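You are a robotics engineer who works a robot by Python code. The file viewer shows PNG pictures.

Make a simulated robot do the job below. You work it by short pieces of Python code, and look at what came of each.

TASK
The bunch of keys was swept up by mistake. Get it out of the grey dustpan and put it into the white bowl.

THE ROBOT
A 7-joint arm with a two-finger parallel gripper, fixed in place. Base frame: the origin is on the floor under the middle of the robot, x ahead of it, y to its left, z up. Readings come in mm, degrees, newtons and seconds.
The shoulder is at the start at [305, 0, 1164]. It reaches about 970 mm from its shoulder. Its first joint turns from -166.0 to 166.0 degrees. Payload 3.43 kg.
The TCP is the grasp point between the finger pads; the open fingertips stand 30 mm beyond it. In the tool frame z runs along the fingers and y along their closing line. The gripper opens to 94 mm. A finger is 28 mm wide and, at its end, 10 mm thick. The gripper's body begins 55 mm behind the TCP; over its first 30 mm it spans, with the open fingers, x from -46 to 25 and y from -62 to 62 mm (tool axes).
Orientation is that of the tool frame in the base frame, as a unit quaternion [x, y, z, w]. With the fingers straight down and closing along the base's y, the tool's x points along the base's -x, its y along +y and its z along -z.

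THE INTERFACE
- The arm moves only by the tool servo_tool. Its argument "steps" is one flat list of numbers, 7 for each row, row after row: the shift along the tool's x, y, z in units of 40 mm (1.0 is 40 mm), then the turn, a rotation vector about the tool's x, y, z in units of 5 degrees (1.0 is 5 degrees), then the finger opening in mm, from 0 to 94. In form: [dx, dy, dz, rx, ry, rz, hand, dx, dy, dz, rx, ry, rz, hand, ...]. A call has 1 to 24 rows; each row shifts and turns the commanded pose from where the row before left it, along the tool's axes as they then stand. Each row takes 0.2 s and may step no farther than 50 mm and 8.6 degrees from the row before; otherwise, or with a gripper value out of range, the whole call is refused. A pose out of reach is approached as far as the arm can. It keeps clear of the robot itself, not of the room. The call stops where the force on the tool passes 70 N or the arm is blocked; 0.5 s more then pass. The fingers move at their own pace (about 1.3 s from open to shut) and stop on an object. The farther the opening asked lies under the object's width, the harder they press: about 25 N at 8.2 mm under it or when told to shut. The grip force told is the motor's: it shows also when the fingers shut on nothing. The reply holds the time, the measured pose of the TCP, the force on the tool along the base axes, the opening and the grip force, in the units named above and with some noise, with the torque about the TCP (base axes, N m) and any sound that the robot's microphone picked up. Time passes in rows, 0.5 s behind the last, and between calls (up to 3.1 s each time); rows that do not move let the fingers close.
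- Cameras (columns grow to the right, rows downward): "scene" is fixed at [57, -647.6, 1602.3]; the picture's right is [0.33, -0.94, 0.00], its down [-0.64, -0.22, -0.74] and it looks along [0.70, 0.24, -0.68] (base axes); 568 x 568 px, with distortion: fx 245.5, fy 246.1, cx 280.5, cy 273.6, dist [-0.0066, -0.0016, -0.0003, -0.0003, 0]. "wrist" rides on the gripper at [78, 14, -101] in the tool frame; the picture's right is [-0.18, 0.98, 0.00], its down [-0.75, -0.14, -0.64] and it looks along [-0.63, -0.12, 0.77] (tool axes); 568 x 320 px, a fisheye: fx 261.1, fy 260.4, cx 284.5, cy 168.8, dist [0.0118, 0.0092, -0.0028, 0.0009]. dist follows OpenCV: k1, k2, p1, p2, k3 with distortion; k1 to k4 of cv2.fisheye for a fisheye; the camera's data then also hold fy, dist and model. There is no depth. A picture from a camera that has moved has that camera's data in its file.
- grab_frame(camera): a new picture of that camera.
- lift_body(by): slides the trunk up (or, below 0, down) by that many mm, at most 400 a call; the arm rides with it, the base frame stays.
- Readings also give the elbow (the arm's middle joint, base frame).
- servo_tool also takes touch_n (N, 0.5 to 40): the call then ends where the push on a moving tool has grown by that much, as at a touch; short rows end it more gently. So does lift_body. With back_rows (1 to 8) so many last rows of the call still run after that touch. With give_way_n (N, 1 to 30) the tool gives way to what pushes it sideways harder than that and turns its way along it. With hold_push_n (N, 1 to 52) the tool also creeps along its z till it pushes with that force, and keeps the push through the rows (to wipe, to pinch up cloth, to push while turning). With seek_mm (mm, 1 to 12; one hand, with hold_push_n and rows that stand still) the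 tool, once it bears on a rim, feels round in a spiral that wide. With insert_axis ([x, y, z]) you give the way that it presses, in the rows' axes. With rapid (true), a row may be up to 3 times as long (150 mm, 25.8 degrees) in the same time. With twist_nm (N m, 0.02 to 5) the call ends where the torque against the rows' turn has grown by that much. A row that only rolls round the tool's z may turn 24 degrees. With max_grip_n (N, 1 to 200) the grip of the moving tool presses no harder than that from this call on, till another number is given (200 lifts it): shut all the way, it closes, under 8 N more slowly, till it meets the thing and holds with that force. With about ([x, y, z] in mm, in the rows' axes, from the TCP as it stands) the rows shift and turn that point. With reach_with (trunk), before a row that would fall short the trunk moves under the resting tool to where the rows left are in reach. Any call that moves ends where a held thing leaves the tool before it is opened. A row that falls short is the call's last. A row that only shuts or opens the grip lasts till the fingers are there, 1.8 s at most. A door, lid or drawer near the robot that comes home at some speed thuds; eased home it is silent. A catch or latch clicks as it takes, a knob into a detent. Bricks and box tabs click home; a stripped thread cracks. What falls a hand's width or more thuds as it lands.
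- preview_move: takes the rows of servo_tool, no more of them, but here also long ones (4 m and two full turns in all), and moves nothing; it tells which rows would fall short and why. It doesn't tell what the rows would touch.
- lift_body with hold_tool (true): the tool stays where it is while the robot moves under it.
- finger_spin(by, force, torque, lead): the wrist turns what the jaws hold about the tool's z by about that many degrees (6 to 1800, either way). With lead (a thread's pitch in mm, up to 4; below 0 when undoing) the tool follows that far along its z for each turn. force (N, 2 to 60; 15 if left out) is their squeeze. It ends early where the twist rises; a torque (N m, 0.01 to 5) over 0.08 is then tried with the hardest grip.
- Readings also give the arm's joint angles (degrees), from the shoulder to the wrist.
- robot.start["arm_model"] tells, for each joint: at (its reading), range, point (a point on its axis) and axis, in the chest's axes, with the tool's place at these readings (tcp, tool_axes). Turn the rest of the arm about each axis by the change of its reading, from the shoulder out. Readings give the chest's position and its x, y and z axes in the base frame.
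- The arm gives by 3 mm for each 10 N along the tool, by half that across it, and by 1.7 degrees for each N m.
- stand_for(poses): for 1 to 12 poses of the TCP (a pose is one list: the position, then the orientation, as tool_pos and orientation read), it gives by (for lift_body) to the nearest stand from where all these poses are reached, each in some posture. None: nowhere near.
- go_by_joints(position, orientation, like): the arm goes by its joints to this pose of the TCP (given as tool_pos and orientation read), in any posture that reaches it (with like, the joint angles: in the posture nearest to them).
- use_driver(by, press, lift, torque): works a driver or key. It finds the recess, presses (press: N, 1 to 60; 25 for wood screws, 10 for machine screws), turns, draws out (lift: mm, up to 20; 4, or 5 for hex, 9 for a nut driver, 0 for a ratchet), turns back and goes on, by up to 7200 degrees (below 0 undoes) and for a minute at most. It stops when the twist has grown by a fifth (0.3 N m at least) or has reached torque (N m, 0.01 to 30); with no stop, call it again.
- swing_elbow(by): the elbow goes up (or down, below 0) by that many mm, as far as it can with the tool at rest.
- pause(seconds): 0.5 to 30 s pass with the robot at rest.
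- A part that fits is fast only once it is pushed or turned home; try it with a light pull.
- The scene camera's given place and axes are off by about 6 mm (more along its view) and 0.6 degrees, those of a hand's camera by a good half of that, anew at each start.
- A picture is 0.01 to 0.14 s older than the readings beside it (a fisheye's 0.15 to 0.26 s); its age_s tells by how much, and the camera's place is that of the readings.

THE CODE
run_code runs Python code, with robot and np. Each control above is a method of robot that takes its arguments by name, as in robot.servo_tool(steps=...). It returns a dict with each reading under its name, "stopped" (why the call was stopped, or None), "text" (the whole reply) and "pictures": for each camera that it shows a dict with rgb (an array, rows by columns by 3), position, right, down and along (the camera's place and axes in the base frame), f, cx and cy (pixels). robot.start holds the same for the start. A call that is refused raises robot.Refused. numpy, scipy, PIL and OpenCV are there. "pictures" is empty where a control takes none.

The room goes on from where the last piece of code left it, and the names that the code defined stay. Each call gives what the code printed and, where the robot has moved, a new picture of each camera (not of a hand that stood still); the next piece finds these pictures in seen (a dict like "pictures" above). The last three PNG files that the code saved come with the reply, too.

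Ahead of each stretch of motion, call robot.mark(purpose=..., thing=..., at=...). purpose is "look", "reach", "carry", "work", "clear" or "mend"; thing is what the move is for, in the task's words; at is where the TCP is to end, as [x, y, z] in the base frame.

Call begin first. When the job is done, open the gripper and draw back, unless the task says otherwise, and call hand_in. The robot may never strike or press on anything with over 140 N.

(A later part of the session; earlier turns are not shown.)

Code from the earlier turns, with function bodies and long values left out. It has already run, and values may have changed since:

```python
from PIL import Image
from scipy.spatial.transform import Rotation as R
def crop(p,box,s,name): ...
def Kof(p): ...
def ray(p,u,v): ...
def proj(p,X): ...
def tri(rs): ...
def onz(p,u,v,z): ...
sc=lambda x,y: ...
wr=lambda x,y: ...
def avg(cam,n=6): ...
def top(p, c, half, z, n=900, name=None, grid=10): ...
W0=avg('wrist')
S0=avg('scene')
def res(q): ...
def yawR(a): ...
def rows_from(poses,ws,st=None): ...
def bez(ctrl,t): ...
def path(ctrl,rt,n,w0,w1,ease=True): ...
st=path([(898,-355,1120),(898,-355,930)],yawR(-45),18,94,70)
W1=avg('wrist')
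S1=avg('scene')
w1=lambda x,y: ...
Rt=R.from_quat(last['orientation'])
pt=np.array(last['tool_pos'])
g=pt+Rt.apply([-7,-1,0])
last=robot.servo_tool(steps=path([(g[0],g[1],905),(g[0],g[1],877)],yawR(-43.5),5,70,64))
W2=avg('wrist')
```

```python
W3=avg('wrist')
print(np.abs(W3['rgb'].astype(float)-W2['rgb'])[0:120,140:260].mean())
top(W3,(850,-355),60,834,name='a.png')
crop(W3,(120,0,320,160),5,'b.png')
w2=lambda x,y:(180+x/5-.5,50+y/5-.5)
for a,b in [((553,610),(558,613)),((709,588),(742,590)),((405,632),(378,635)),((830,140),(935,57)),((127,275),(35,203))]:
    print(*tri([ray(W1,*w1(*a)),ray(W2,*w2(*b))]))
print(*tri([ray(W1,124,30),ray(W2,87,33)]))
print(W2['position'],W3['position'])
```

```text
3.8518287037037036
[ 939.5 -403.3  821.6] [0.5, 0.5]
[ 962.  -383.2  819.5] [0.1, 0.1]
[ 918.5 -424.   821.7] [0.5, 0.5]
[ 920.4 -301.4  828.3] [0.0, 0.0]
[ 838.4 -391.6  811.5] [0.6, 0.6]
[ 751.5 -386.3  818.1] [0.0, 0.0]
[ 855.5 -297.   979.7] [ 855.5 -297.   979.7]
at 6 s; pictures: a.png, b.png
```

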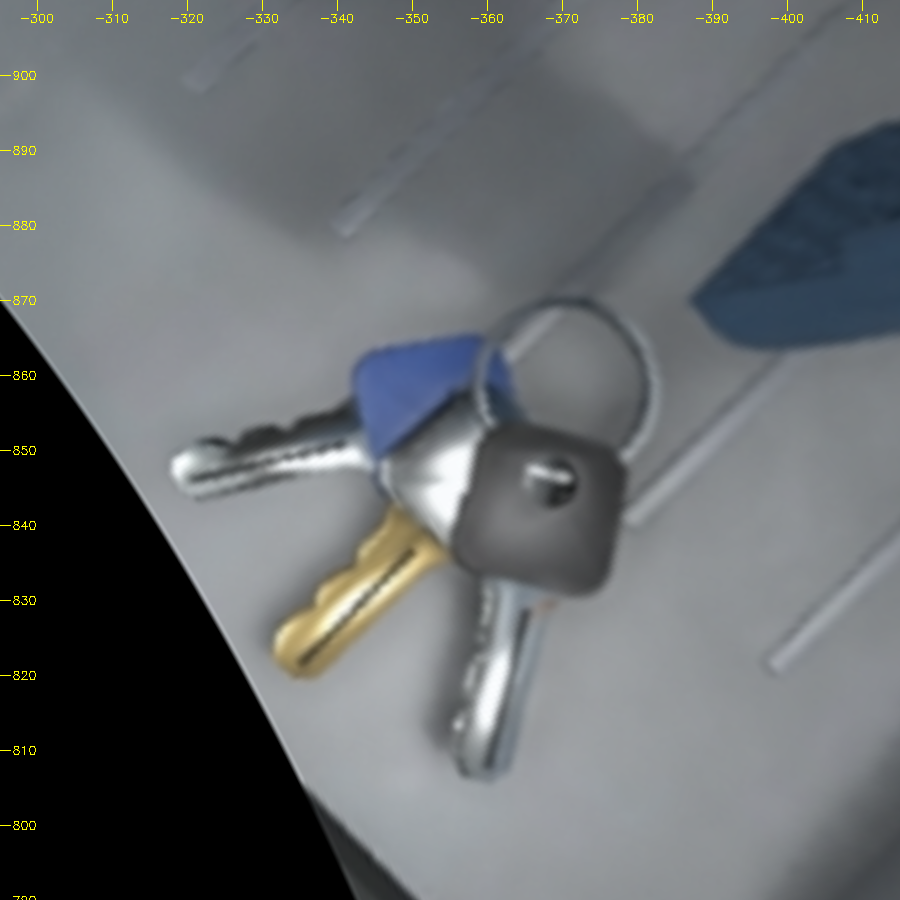

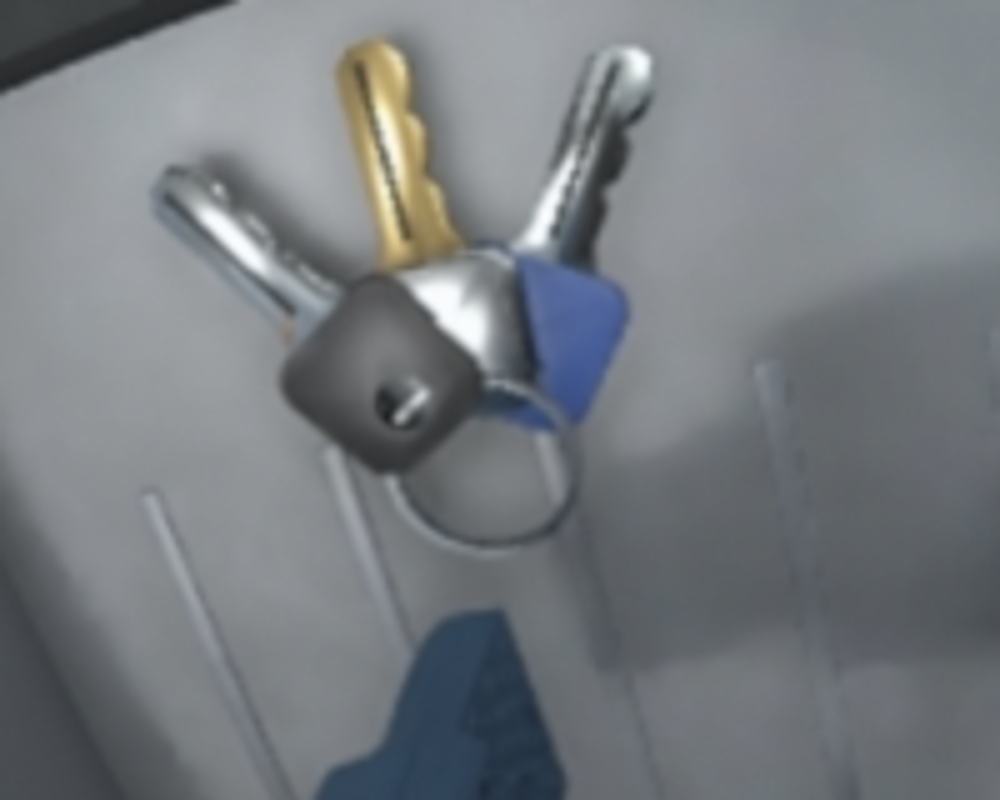

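```python
w3=lambda x,y:(120+x/5-.5,y/5-.5)
A=onz(W3,*w3(280,383),835);B=onz(W3,*w3(630,305),829);print(A,B,np.linalg.norm((A-B)[:2]))
g=(A+B)/2+yawR(-43.5).apply([0.5,2.3,0]);print(g)
robot.mark(purpose="reach",thing="bunch of keys",at=[float(g[0]),float(g[1]),857])
p=np.array(last['tool_pos'])
last=robot.servo_tool(steps=path([(p[0]-10,p[1],886),(g[0],g[1],890),(g[0],g[1],873)],yawR(-43.5),6,64,64));print(last['text'])
W4=avg('wrist')
top(W4,(850,-355),60,830,name='a.png')
top(W3,(850,-355),60,830,name='c.png')
crop(W4,(180,50,380,210),5,'b.png')
```

```text
[ 831.1 -373.8  835. ] [ 862.7 -344.7  829. ] 42.95784840449446
[ 848.1 -357.2  832. ]
time: 8.1
tool_pos: [849.1, -357.5, 873.5]
orientation: [0.369, 0.929, -0.001, 0.002]
ft_force: [0.2, -0.1, 0.2]
torque: [0.03, -0.03, -0.02]
width: 63.0
grasp_force: 0.2
joint angles: [68.3, 84.3, -94.8, 74.4, 85.5, -83.6, 49.9]
elbow: [488.9, -356.0, 1120.0]
joints allow a turn about the tool's z of: [120.0, -220.0]
trunk travel left (down, up): [-279.0, 211.0]
chest position: [306.1, -0.3, 1162.7]
chest axes: [[1.0, 0.0, -0.0015], [0.0, 1.0, 0.0007], [0.0015, -0.0007, 1.0]]
at 8 s; pictures: scene, wrist, a.png, c.png, b.png
```

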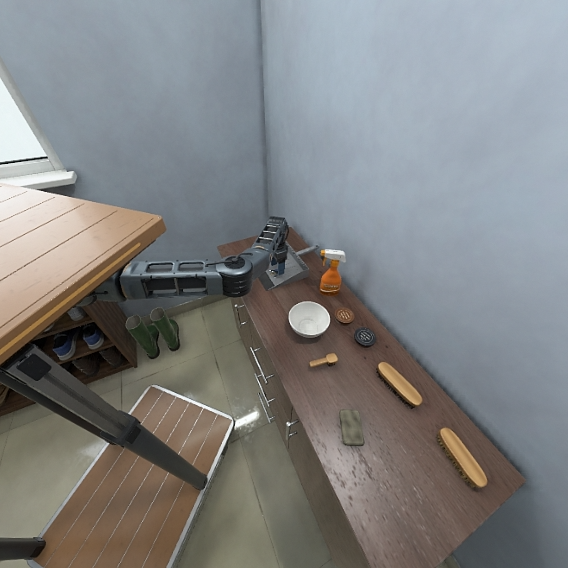

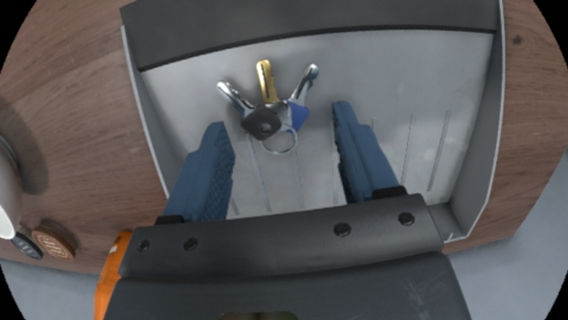

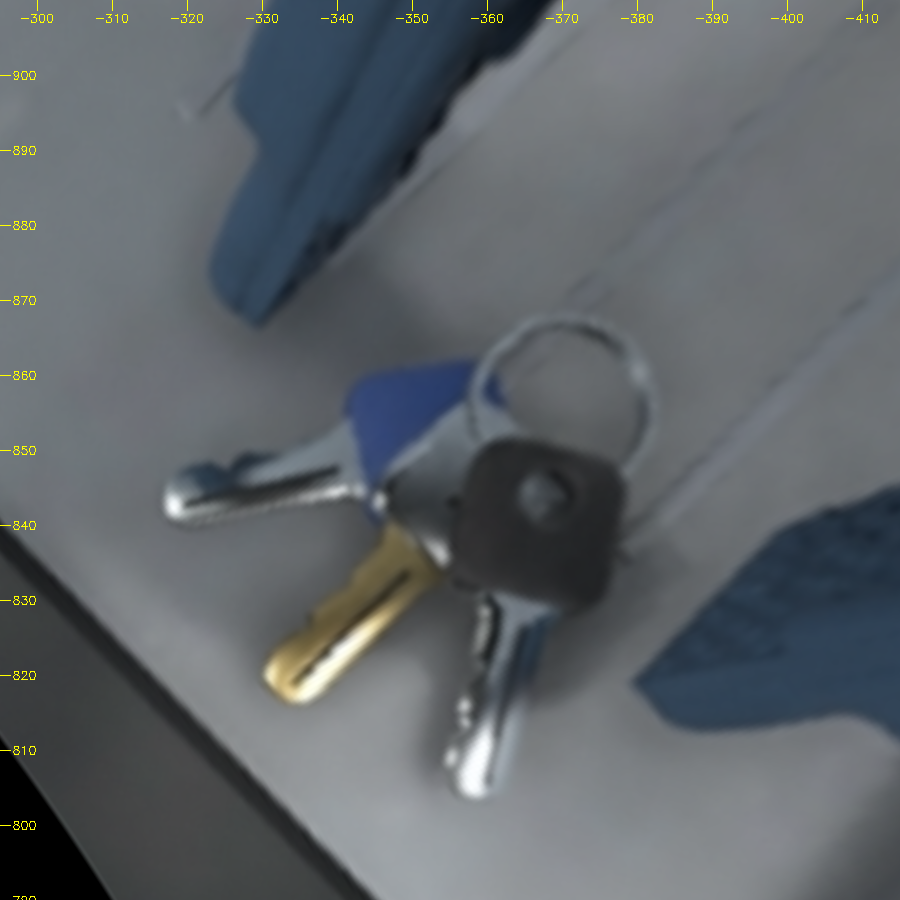

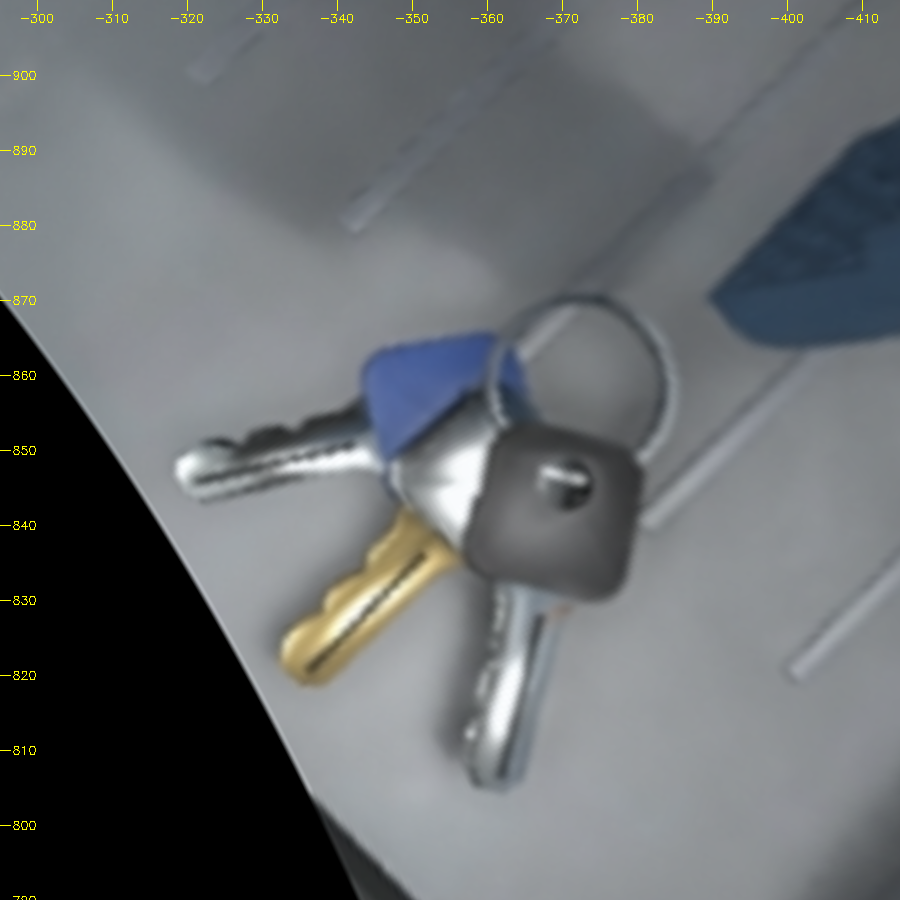

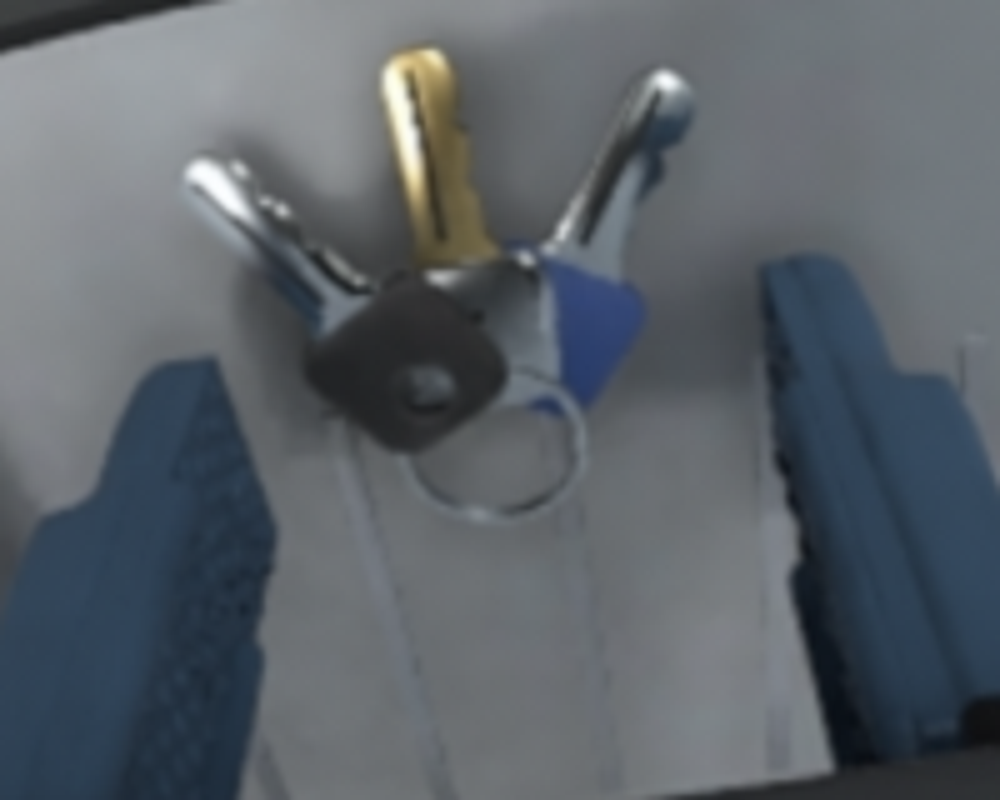

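```python
robot.mark(purpose="reach",thing="bunch of keys",at=[846.5,-357.3,858])
zs=[870,867]+list(np.arange(865,845,-1.5))
poses=[(np.array([847.5 if i==0 else 846.5,-357.3,z]),yawR(-43.5)) for i,z in enumerate(zs)]
last=robot.servo_tool(steps=rows_from(poses,[64]*len(poses)),touch_n=3);print(last['text'])
W5=avg('wrist',3)
crop(W5,(180,50,380,210),5,'b.png')
```

```text
time: 11.1
tool_pos: [845.5, -357.7, 854.6]
orientation: [0.373, 0.928, 0.0, 0.002]
ft_force: [-0.4, 0.4, -0.1]
torque: [0.03, 0.01, -0.02]
width: 63.0
grasp_force: 0.2
joint angles: [68.5, 82.7, -95.3, 74.4, 84.1, -82.8, 50.4]
elbow: [487.7, -356.5, 1109.5]
joints allow a turn about the tool's z of: [120.0, -220.0]
trunk travel left (down, up): [-279.0, 211.0]
chest position: [306.1, -0.3, 1162.6]
chest axes: [[1.0, 0.0, -0.0015], [0.0, 1.0, 0.0008], [0.0015, -0.0008, 1.0]]
stopped in row 13: the force on the tool changed by as much as was asked; the commanded pose now lies on the row's line, as far along as the tool got
at 11 s; pictures: scene, wrist, b.png
```

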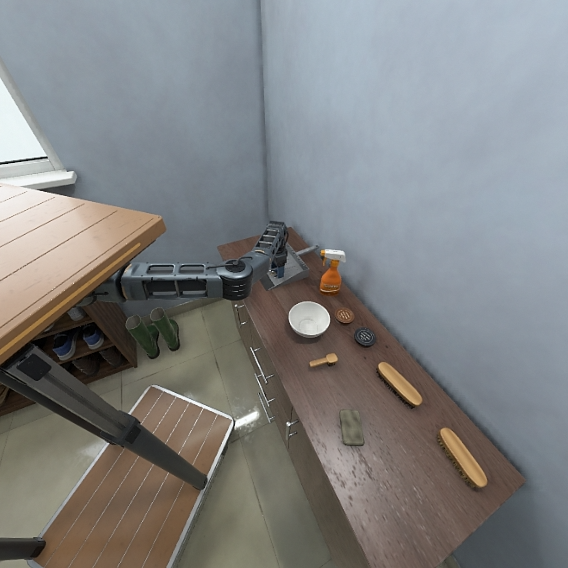

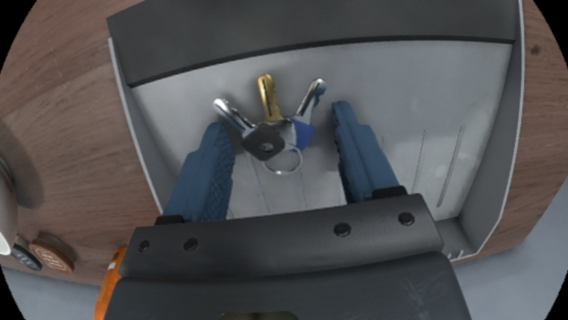

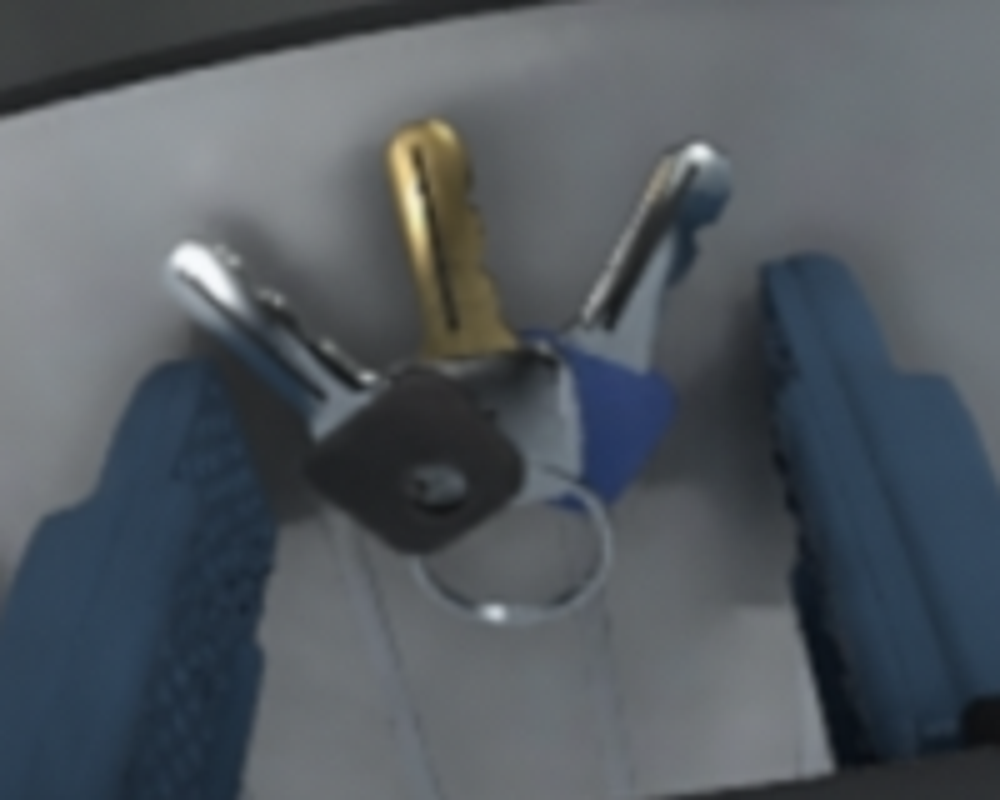

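```python
last=robot.servo_tool(steps=[0,0,-0.3/40,0,0,0,0]+[0,0,0,0,0,0,0],max_grip_n=15);print(last['text'])
W6=avg('wrist',3)
crop(W6,(180,50,380,210),5,'b.png')
```

```text
time: 12.2
tool_pos: [845.6, -356.9, 854.1]
orientation: [0.373, 0.928, 0.001, 0.0]
ft_force: [-0.3, -0.4, -0.5]
torque: [0.0, -0.01, -0.03]
width: 49.8
grasp_force: 14.1
joint angles: [68.3, 82.7, -95.2, 74.1, 84.3, -83.0, 50.3]
elbow: [489.4, -355.5, 1111.0]
joints allow a turn about the tool's z of: [120.0, -220.0]
trunk travel left (down, up): [-279.0, 211.0]
chest position: [306.1, -0.3, 1162.6]
chest axes: [[1.0, 0.0, -0.0015], [0.0, 1.0, 0.0007], [0.0015, -0.0007, 1.0]]
at 12 s; pictures: scene, wrist, b.png
```

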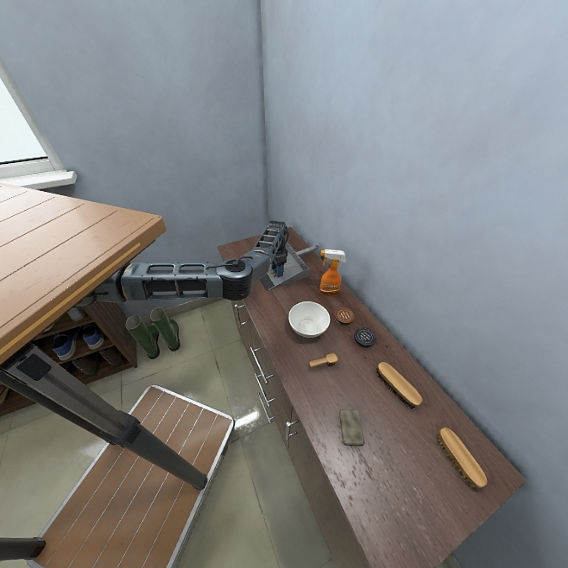

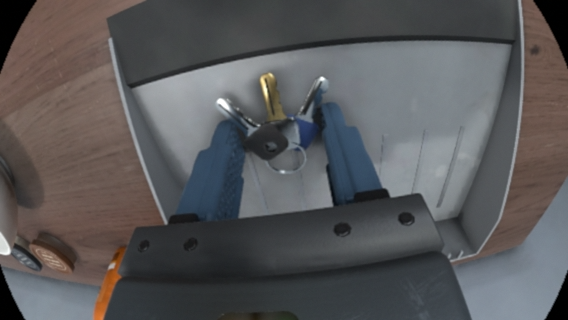

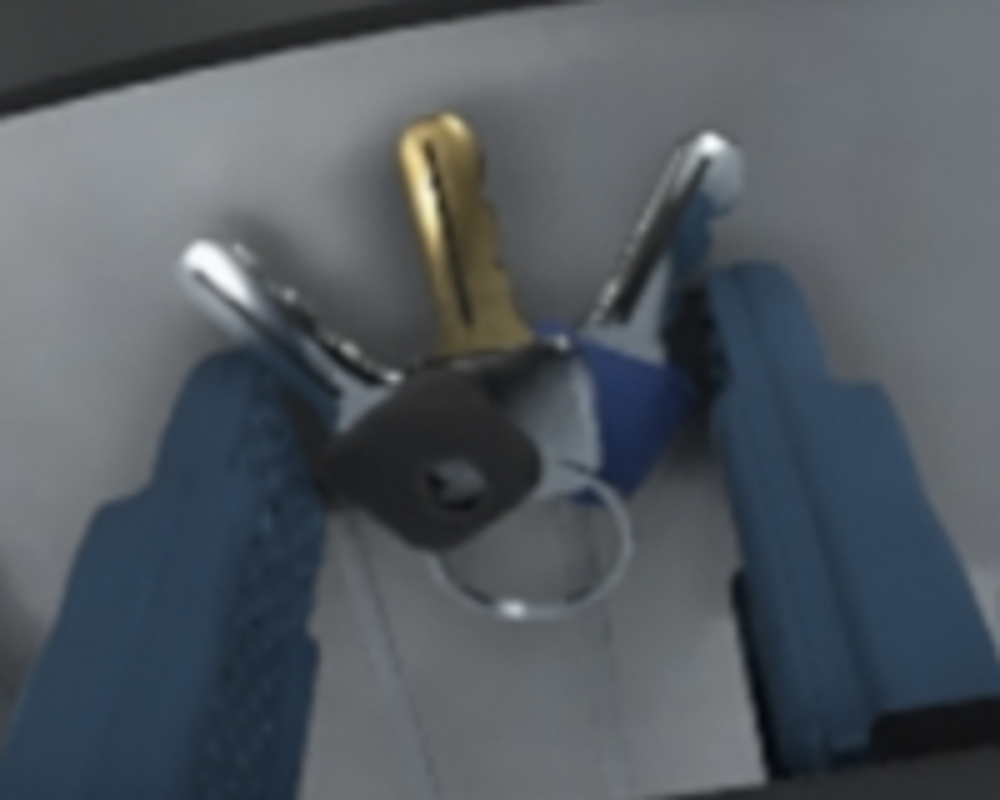

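```python
robot.mark(purpose="carry",thing="bunch of keys",at=[600,-562,862])
p=np.array(last['tool_pos'])
last=robot.servo_tool(steps=path([(p[0],p[1],905)],yawR(-43.5),5,0,0));print(last['text'])
W7=avg('wrist',3)
crop(W7,(180,50,380,210),5,'b.png')
```

```text
time: 13.1
tool_pos: [845.4, -357.9, 883.1]
orientation: [0.373, 0.928, 0.001, -0.001]
ft_force: [-0.3, -0.2, -0.3]
torque: [0.0, -0.01, -0.01]
width: 35.1
grasp_force: 0.1
joint angles: [68.7, 84.4, -93.3, 75.0, 85.5, -85.4, 50.5]
elbow: [486.6, -358.8, 1122.1]
joints allow a turn about the tool's z of: [120.0, -220.0]
trunk travel left (down, up): [-279.0, 211.0]
chest position: [306.0, -0.3, 1162.6]
chest axes: [[1.0, 0.0, -0.0015], [0.0, 1.0, 0.0007], [0.0015, -0.0007, 1.0]]
stopped in row 3: the held thing left the tool; the commanded pose is now the measured one
at 14 s; pictures: scene, wrist, b.png
```

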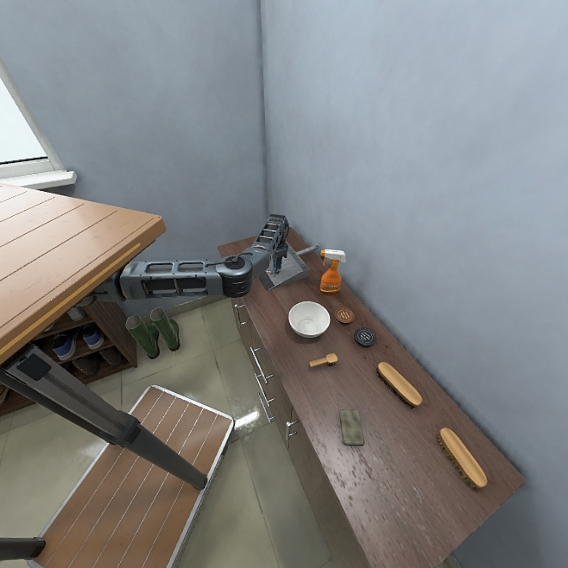

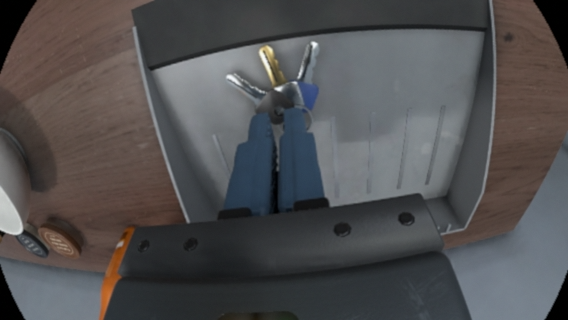

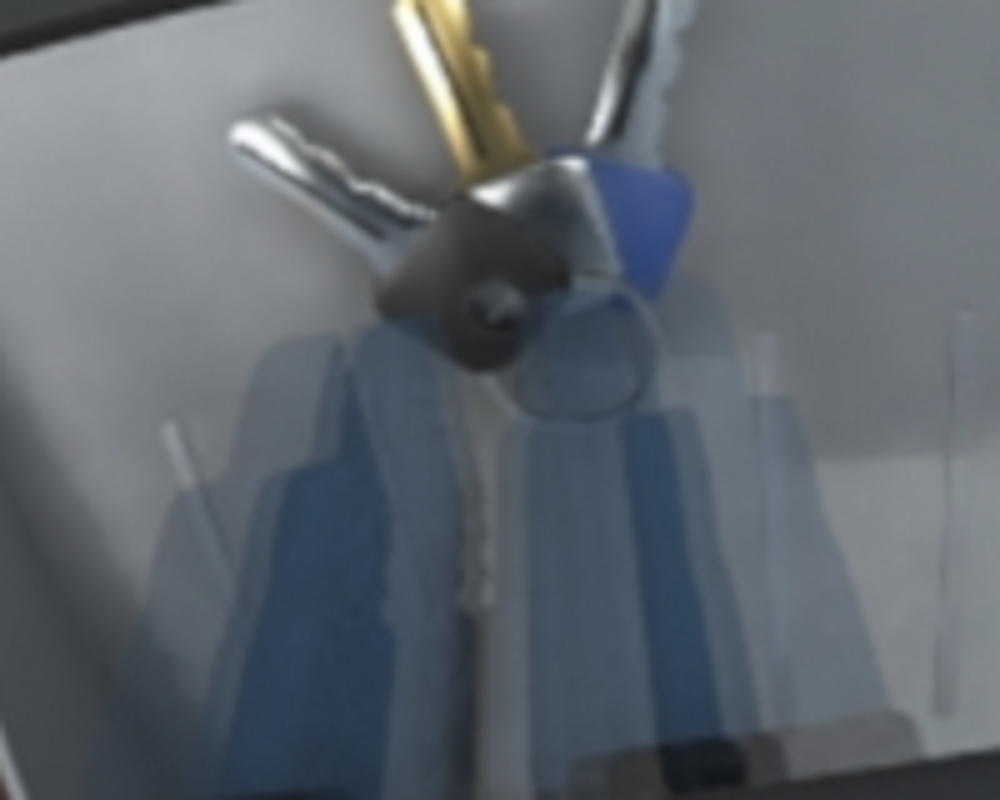

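```python
W7=avg('wrist',6)
for n,W in [('1',W1),('3',W3),('4',W4),('5',W5),('6',W6),('7',W7)]: print(n,W['position'],np.round(W['along']*1000),np.round(W['right']*1000))
print(robot.grab_frame(camera='wrist')['text'])
ims=[top(W,(870,-330),160,822,n=640,grid=40) for W in (W1,W3,W4,W5,W7,W0)]
Image.fromarray(np.vstack([np.hstack(ims[:3]),np.hstack(ims[3:])])).save('a.png')
ims=[top(W,(843,-353),50,826,n=600) for W in (W3,W4,W5,W6,W7,W7)]
Image.fromarray(np.vstack([np.hstack(ims[:3]),np.hstack(ims[3:])])).save('b.png')
```

```text
1 [ 855.2 -289.5 1031.8] [ 361. -532. -766.] [826. 564.  -3.]
3 [ 855.5 -297.   979.7] [ 379. -516. -768.] [809. 588.   4.]
4 [ 803.4 -291.2  972.2] [ 380. -522. -764.] [809. 588.   0.]
5 [ 799.9 -290.8  954.2] [ 377. -526. -763.] [813. 582.   0.]
6 [ 800.2 -292.2  956. ] [ 373. -522. -767.] [813. 582.  -1.]
7 [ 800.5 -292.2  985.1] [ 370. -520. -770.] [814. 581.  -1.]
taken
at 14 s; pictures: a.png, b.png
```

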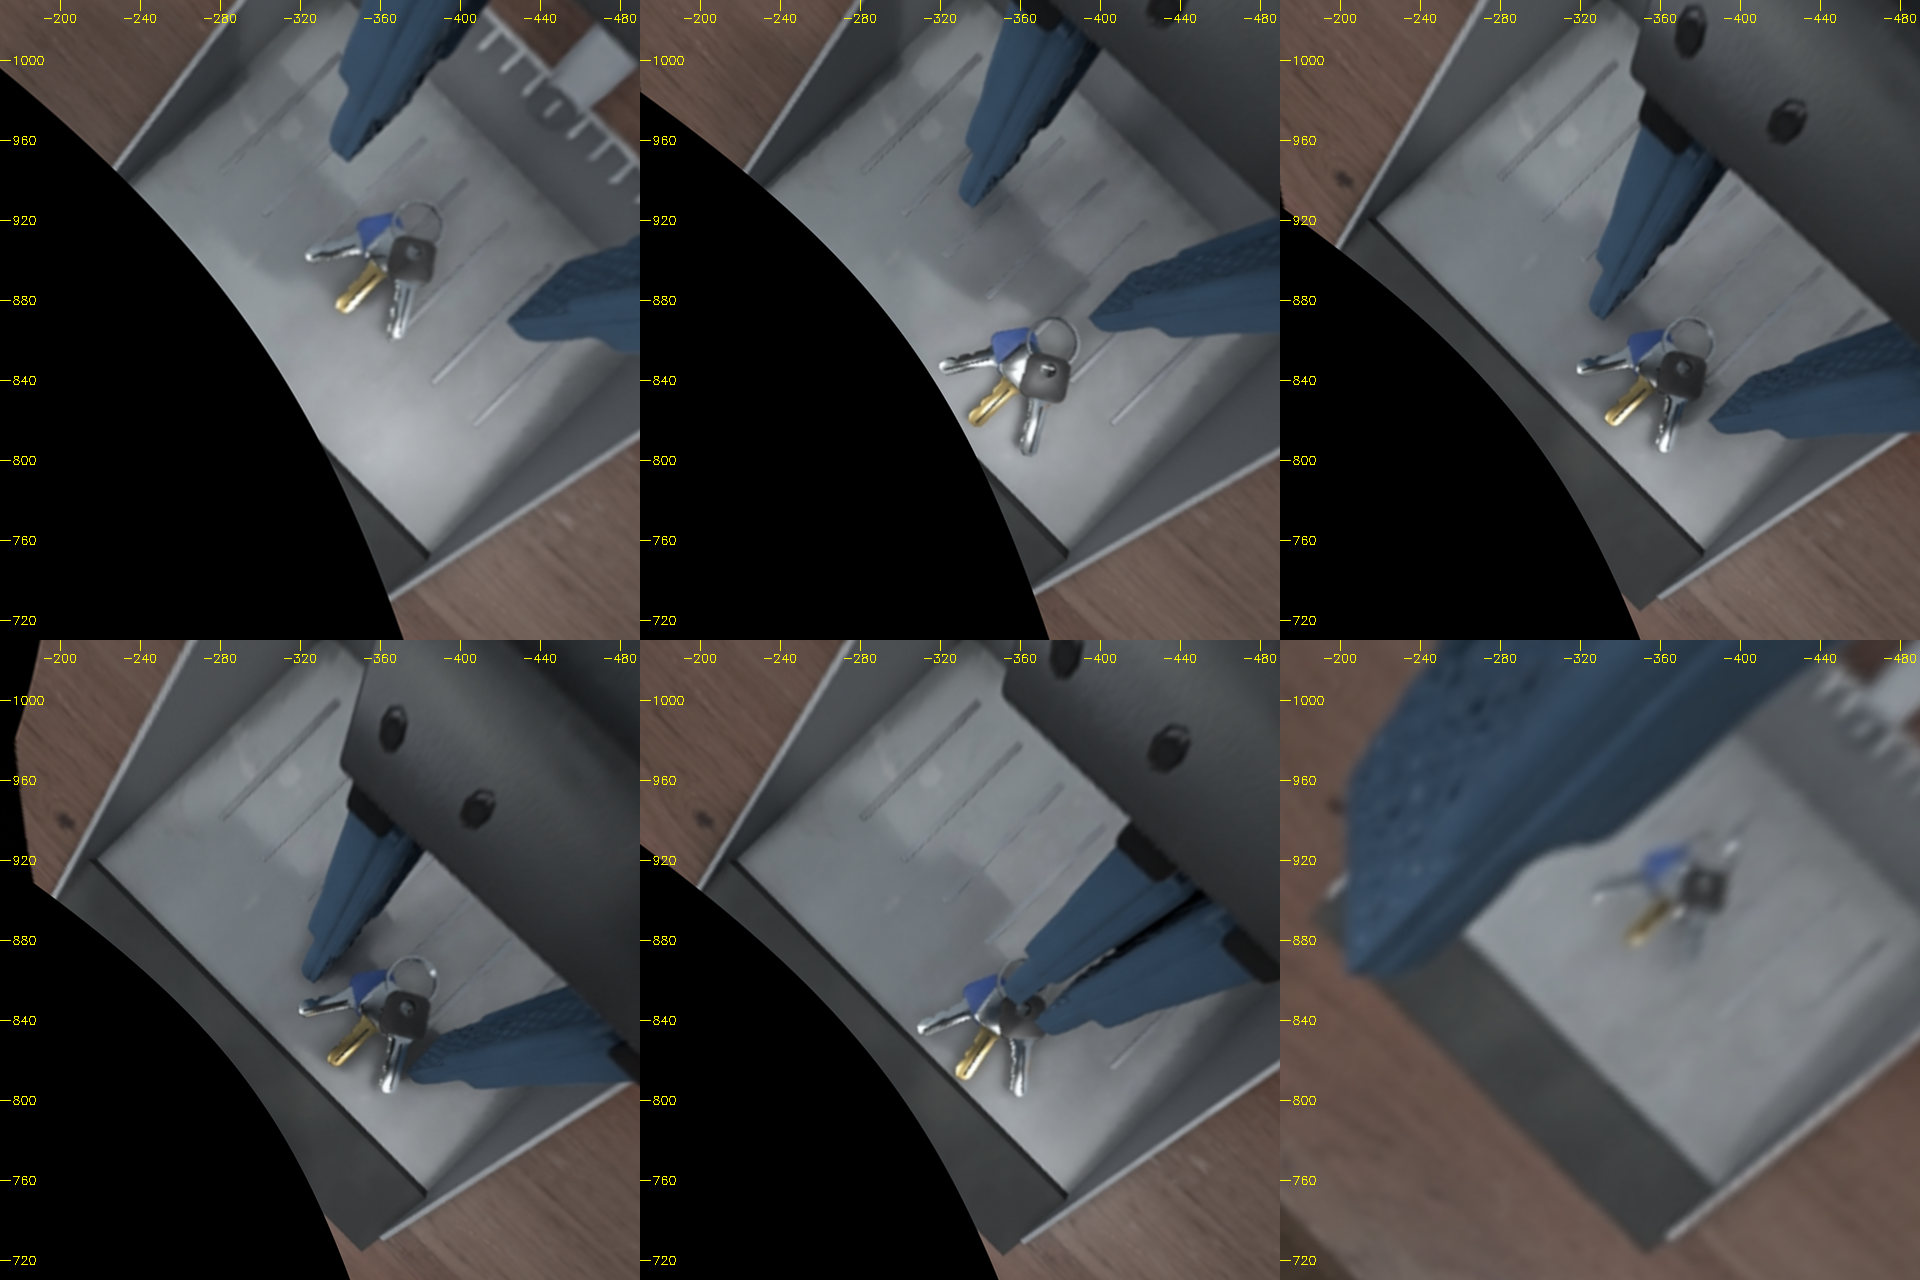

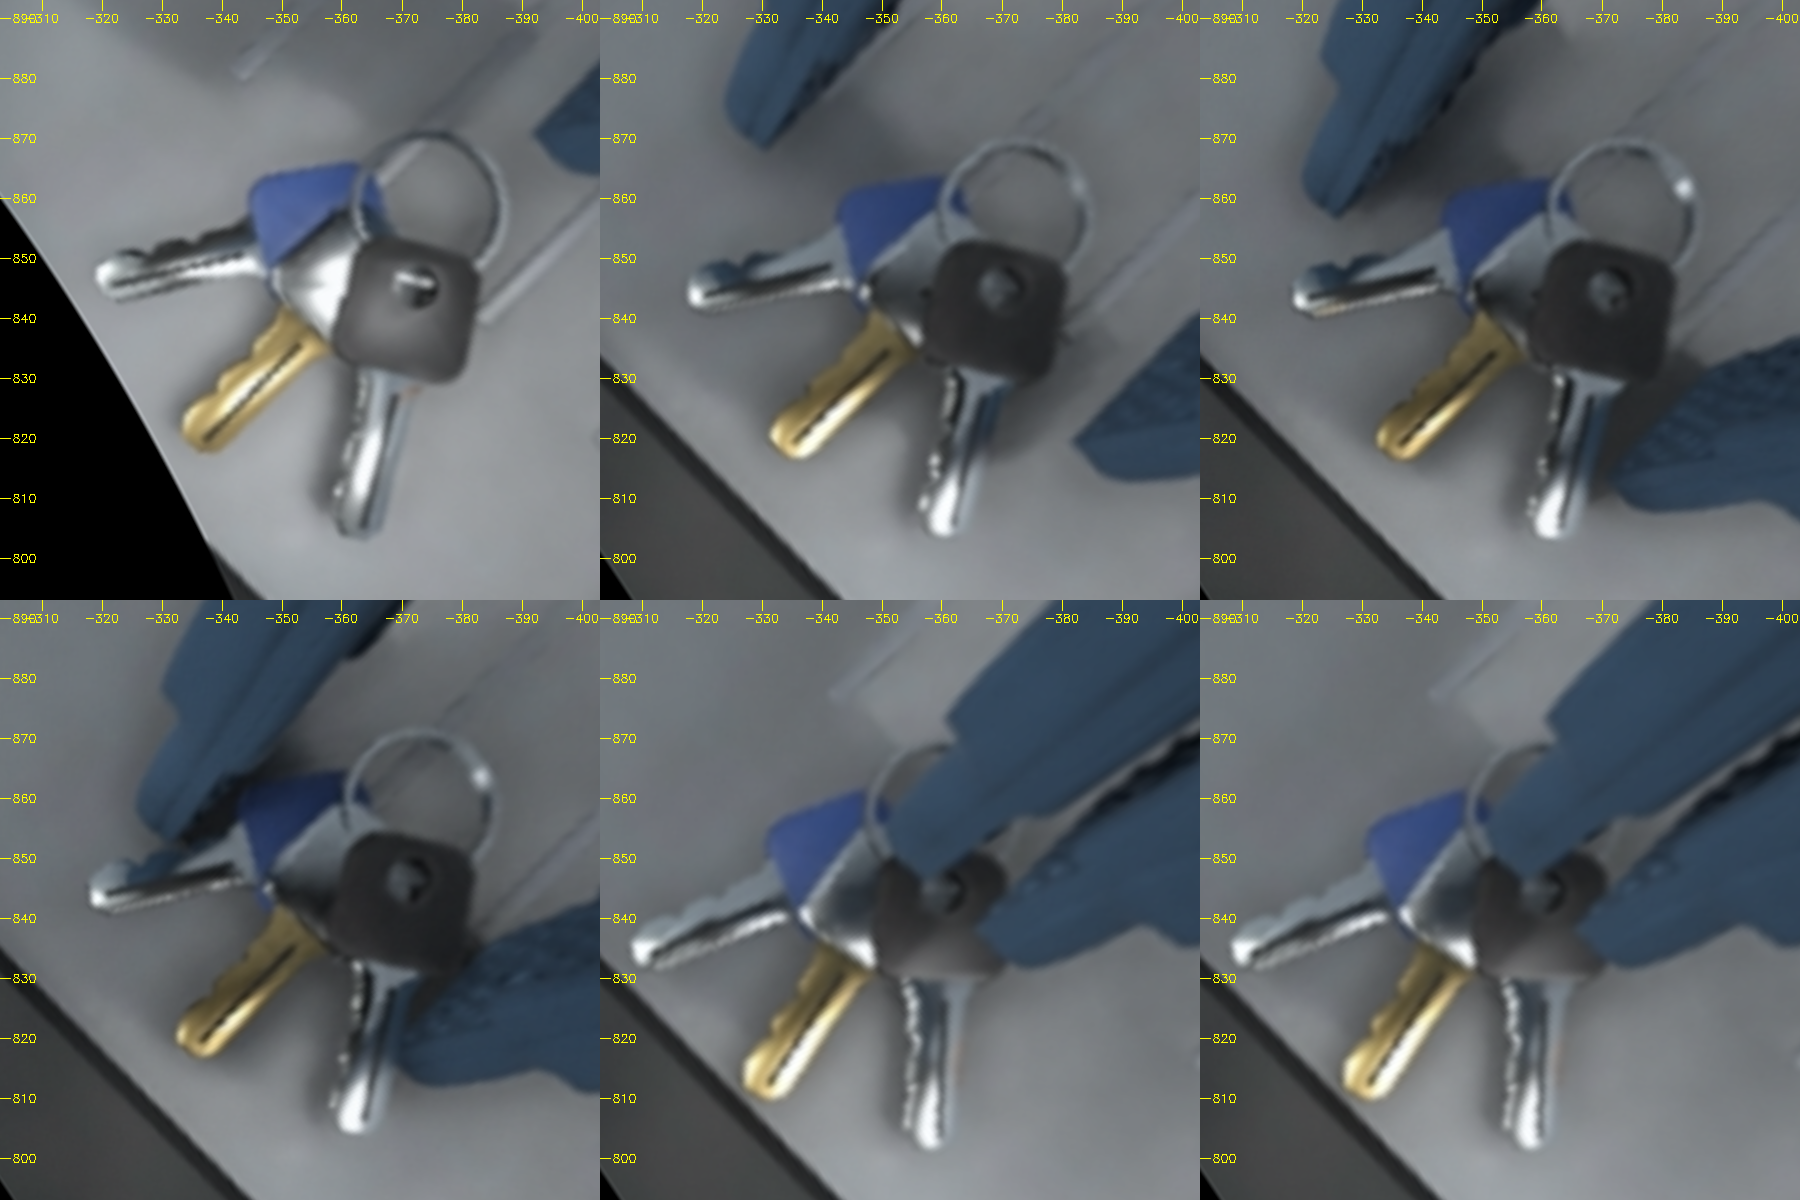

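```python
f=robot.grab_frame(camera='wrist');print({k:v for k,v in f.items() if k!='pictures'})
def gam(p,g=0.6):
    q=dict(p);q['rgb']=(255*(p['rgb']/255.)**g).astype(np.uint8);return q
crop(gam(W7),(200,30,360,190),7,'a.png')
crop(gam(W6),(200,60,360,220),7,'b.png')
crop(gam(W5),(90,0,230,140),7,'c.png')
```

```text
{'stopped': None, 'text': 'taken', 'taken': ''}
at 14 s; pictures: a.png, b.png, c.png
```

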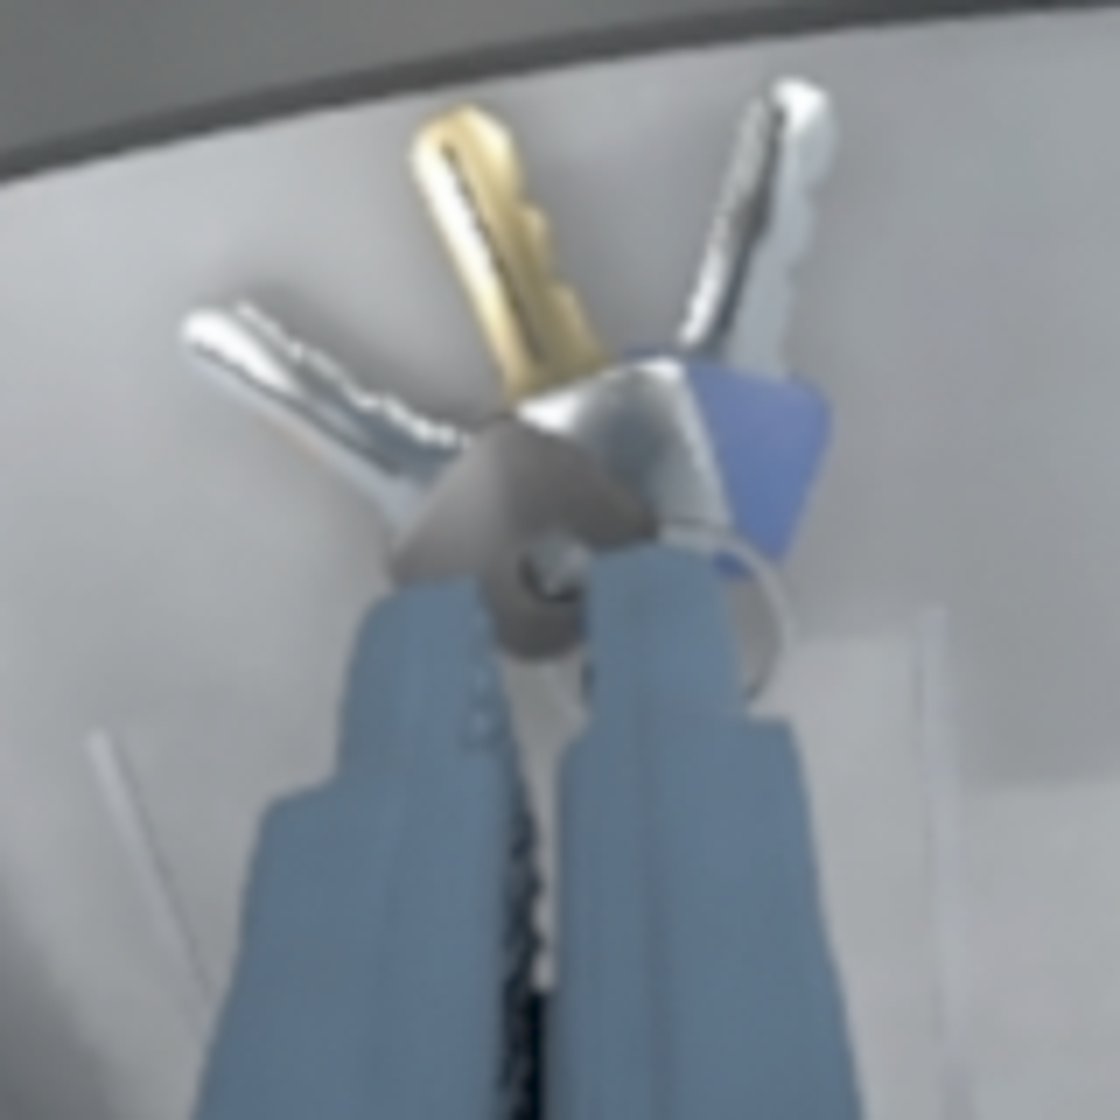

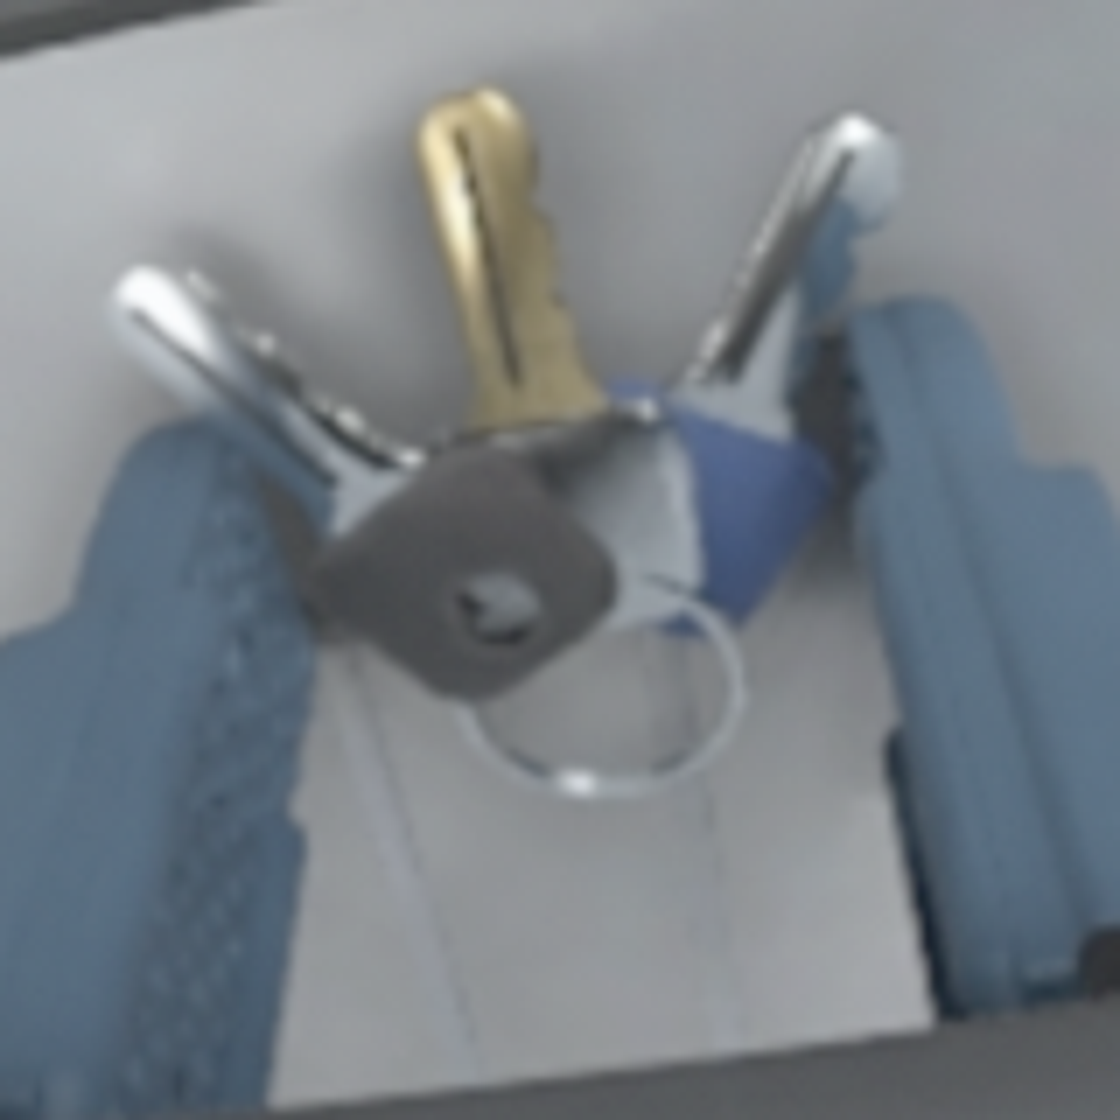

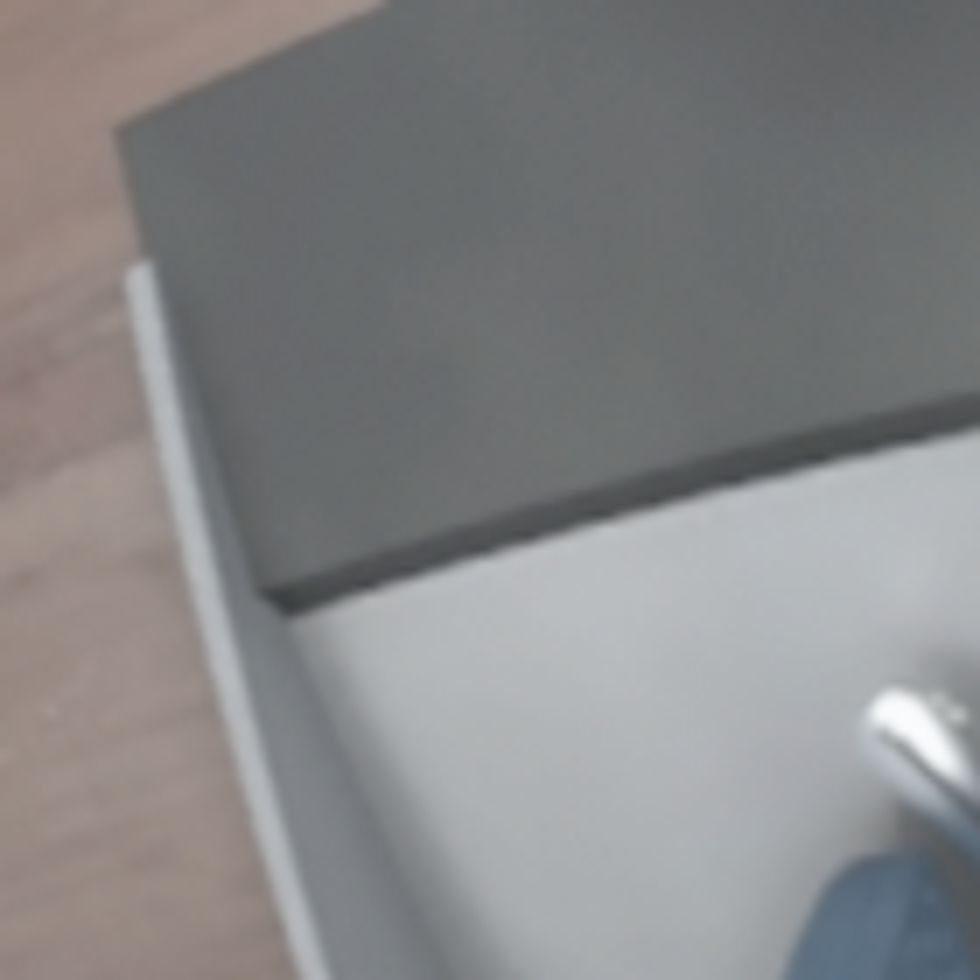

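```python
ims=[]
for W in (W0,W1,W4,W6,W7):
    ims.append(np.array(Image.fromarray(gam(W,0.7)['rgb']).crop((120,85,460,235)).resize((1700,750),Image.BICUBIC)))
Image.fromarray(np.vstack(ims[:2])).save('a.png')
Image.fromarray(np.vstack(ims[2:4])).save('b.png')
Image.fromarray(np.vstack(ims[4:])).save('c.png')
```

```text
at 14 s; pictures: a.png, b.png, c.png
```

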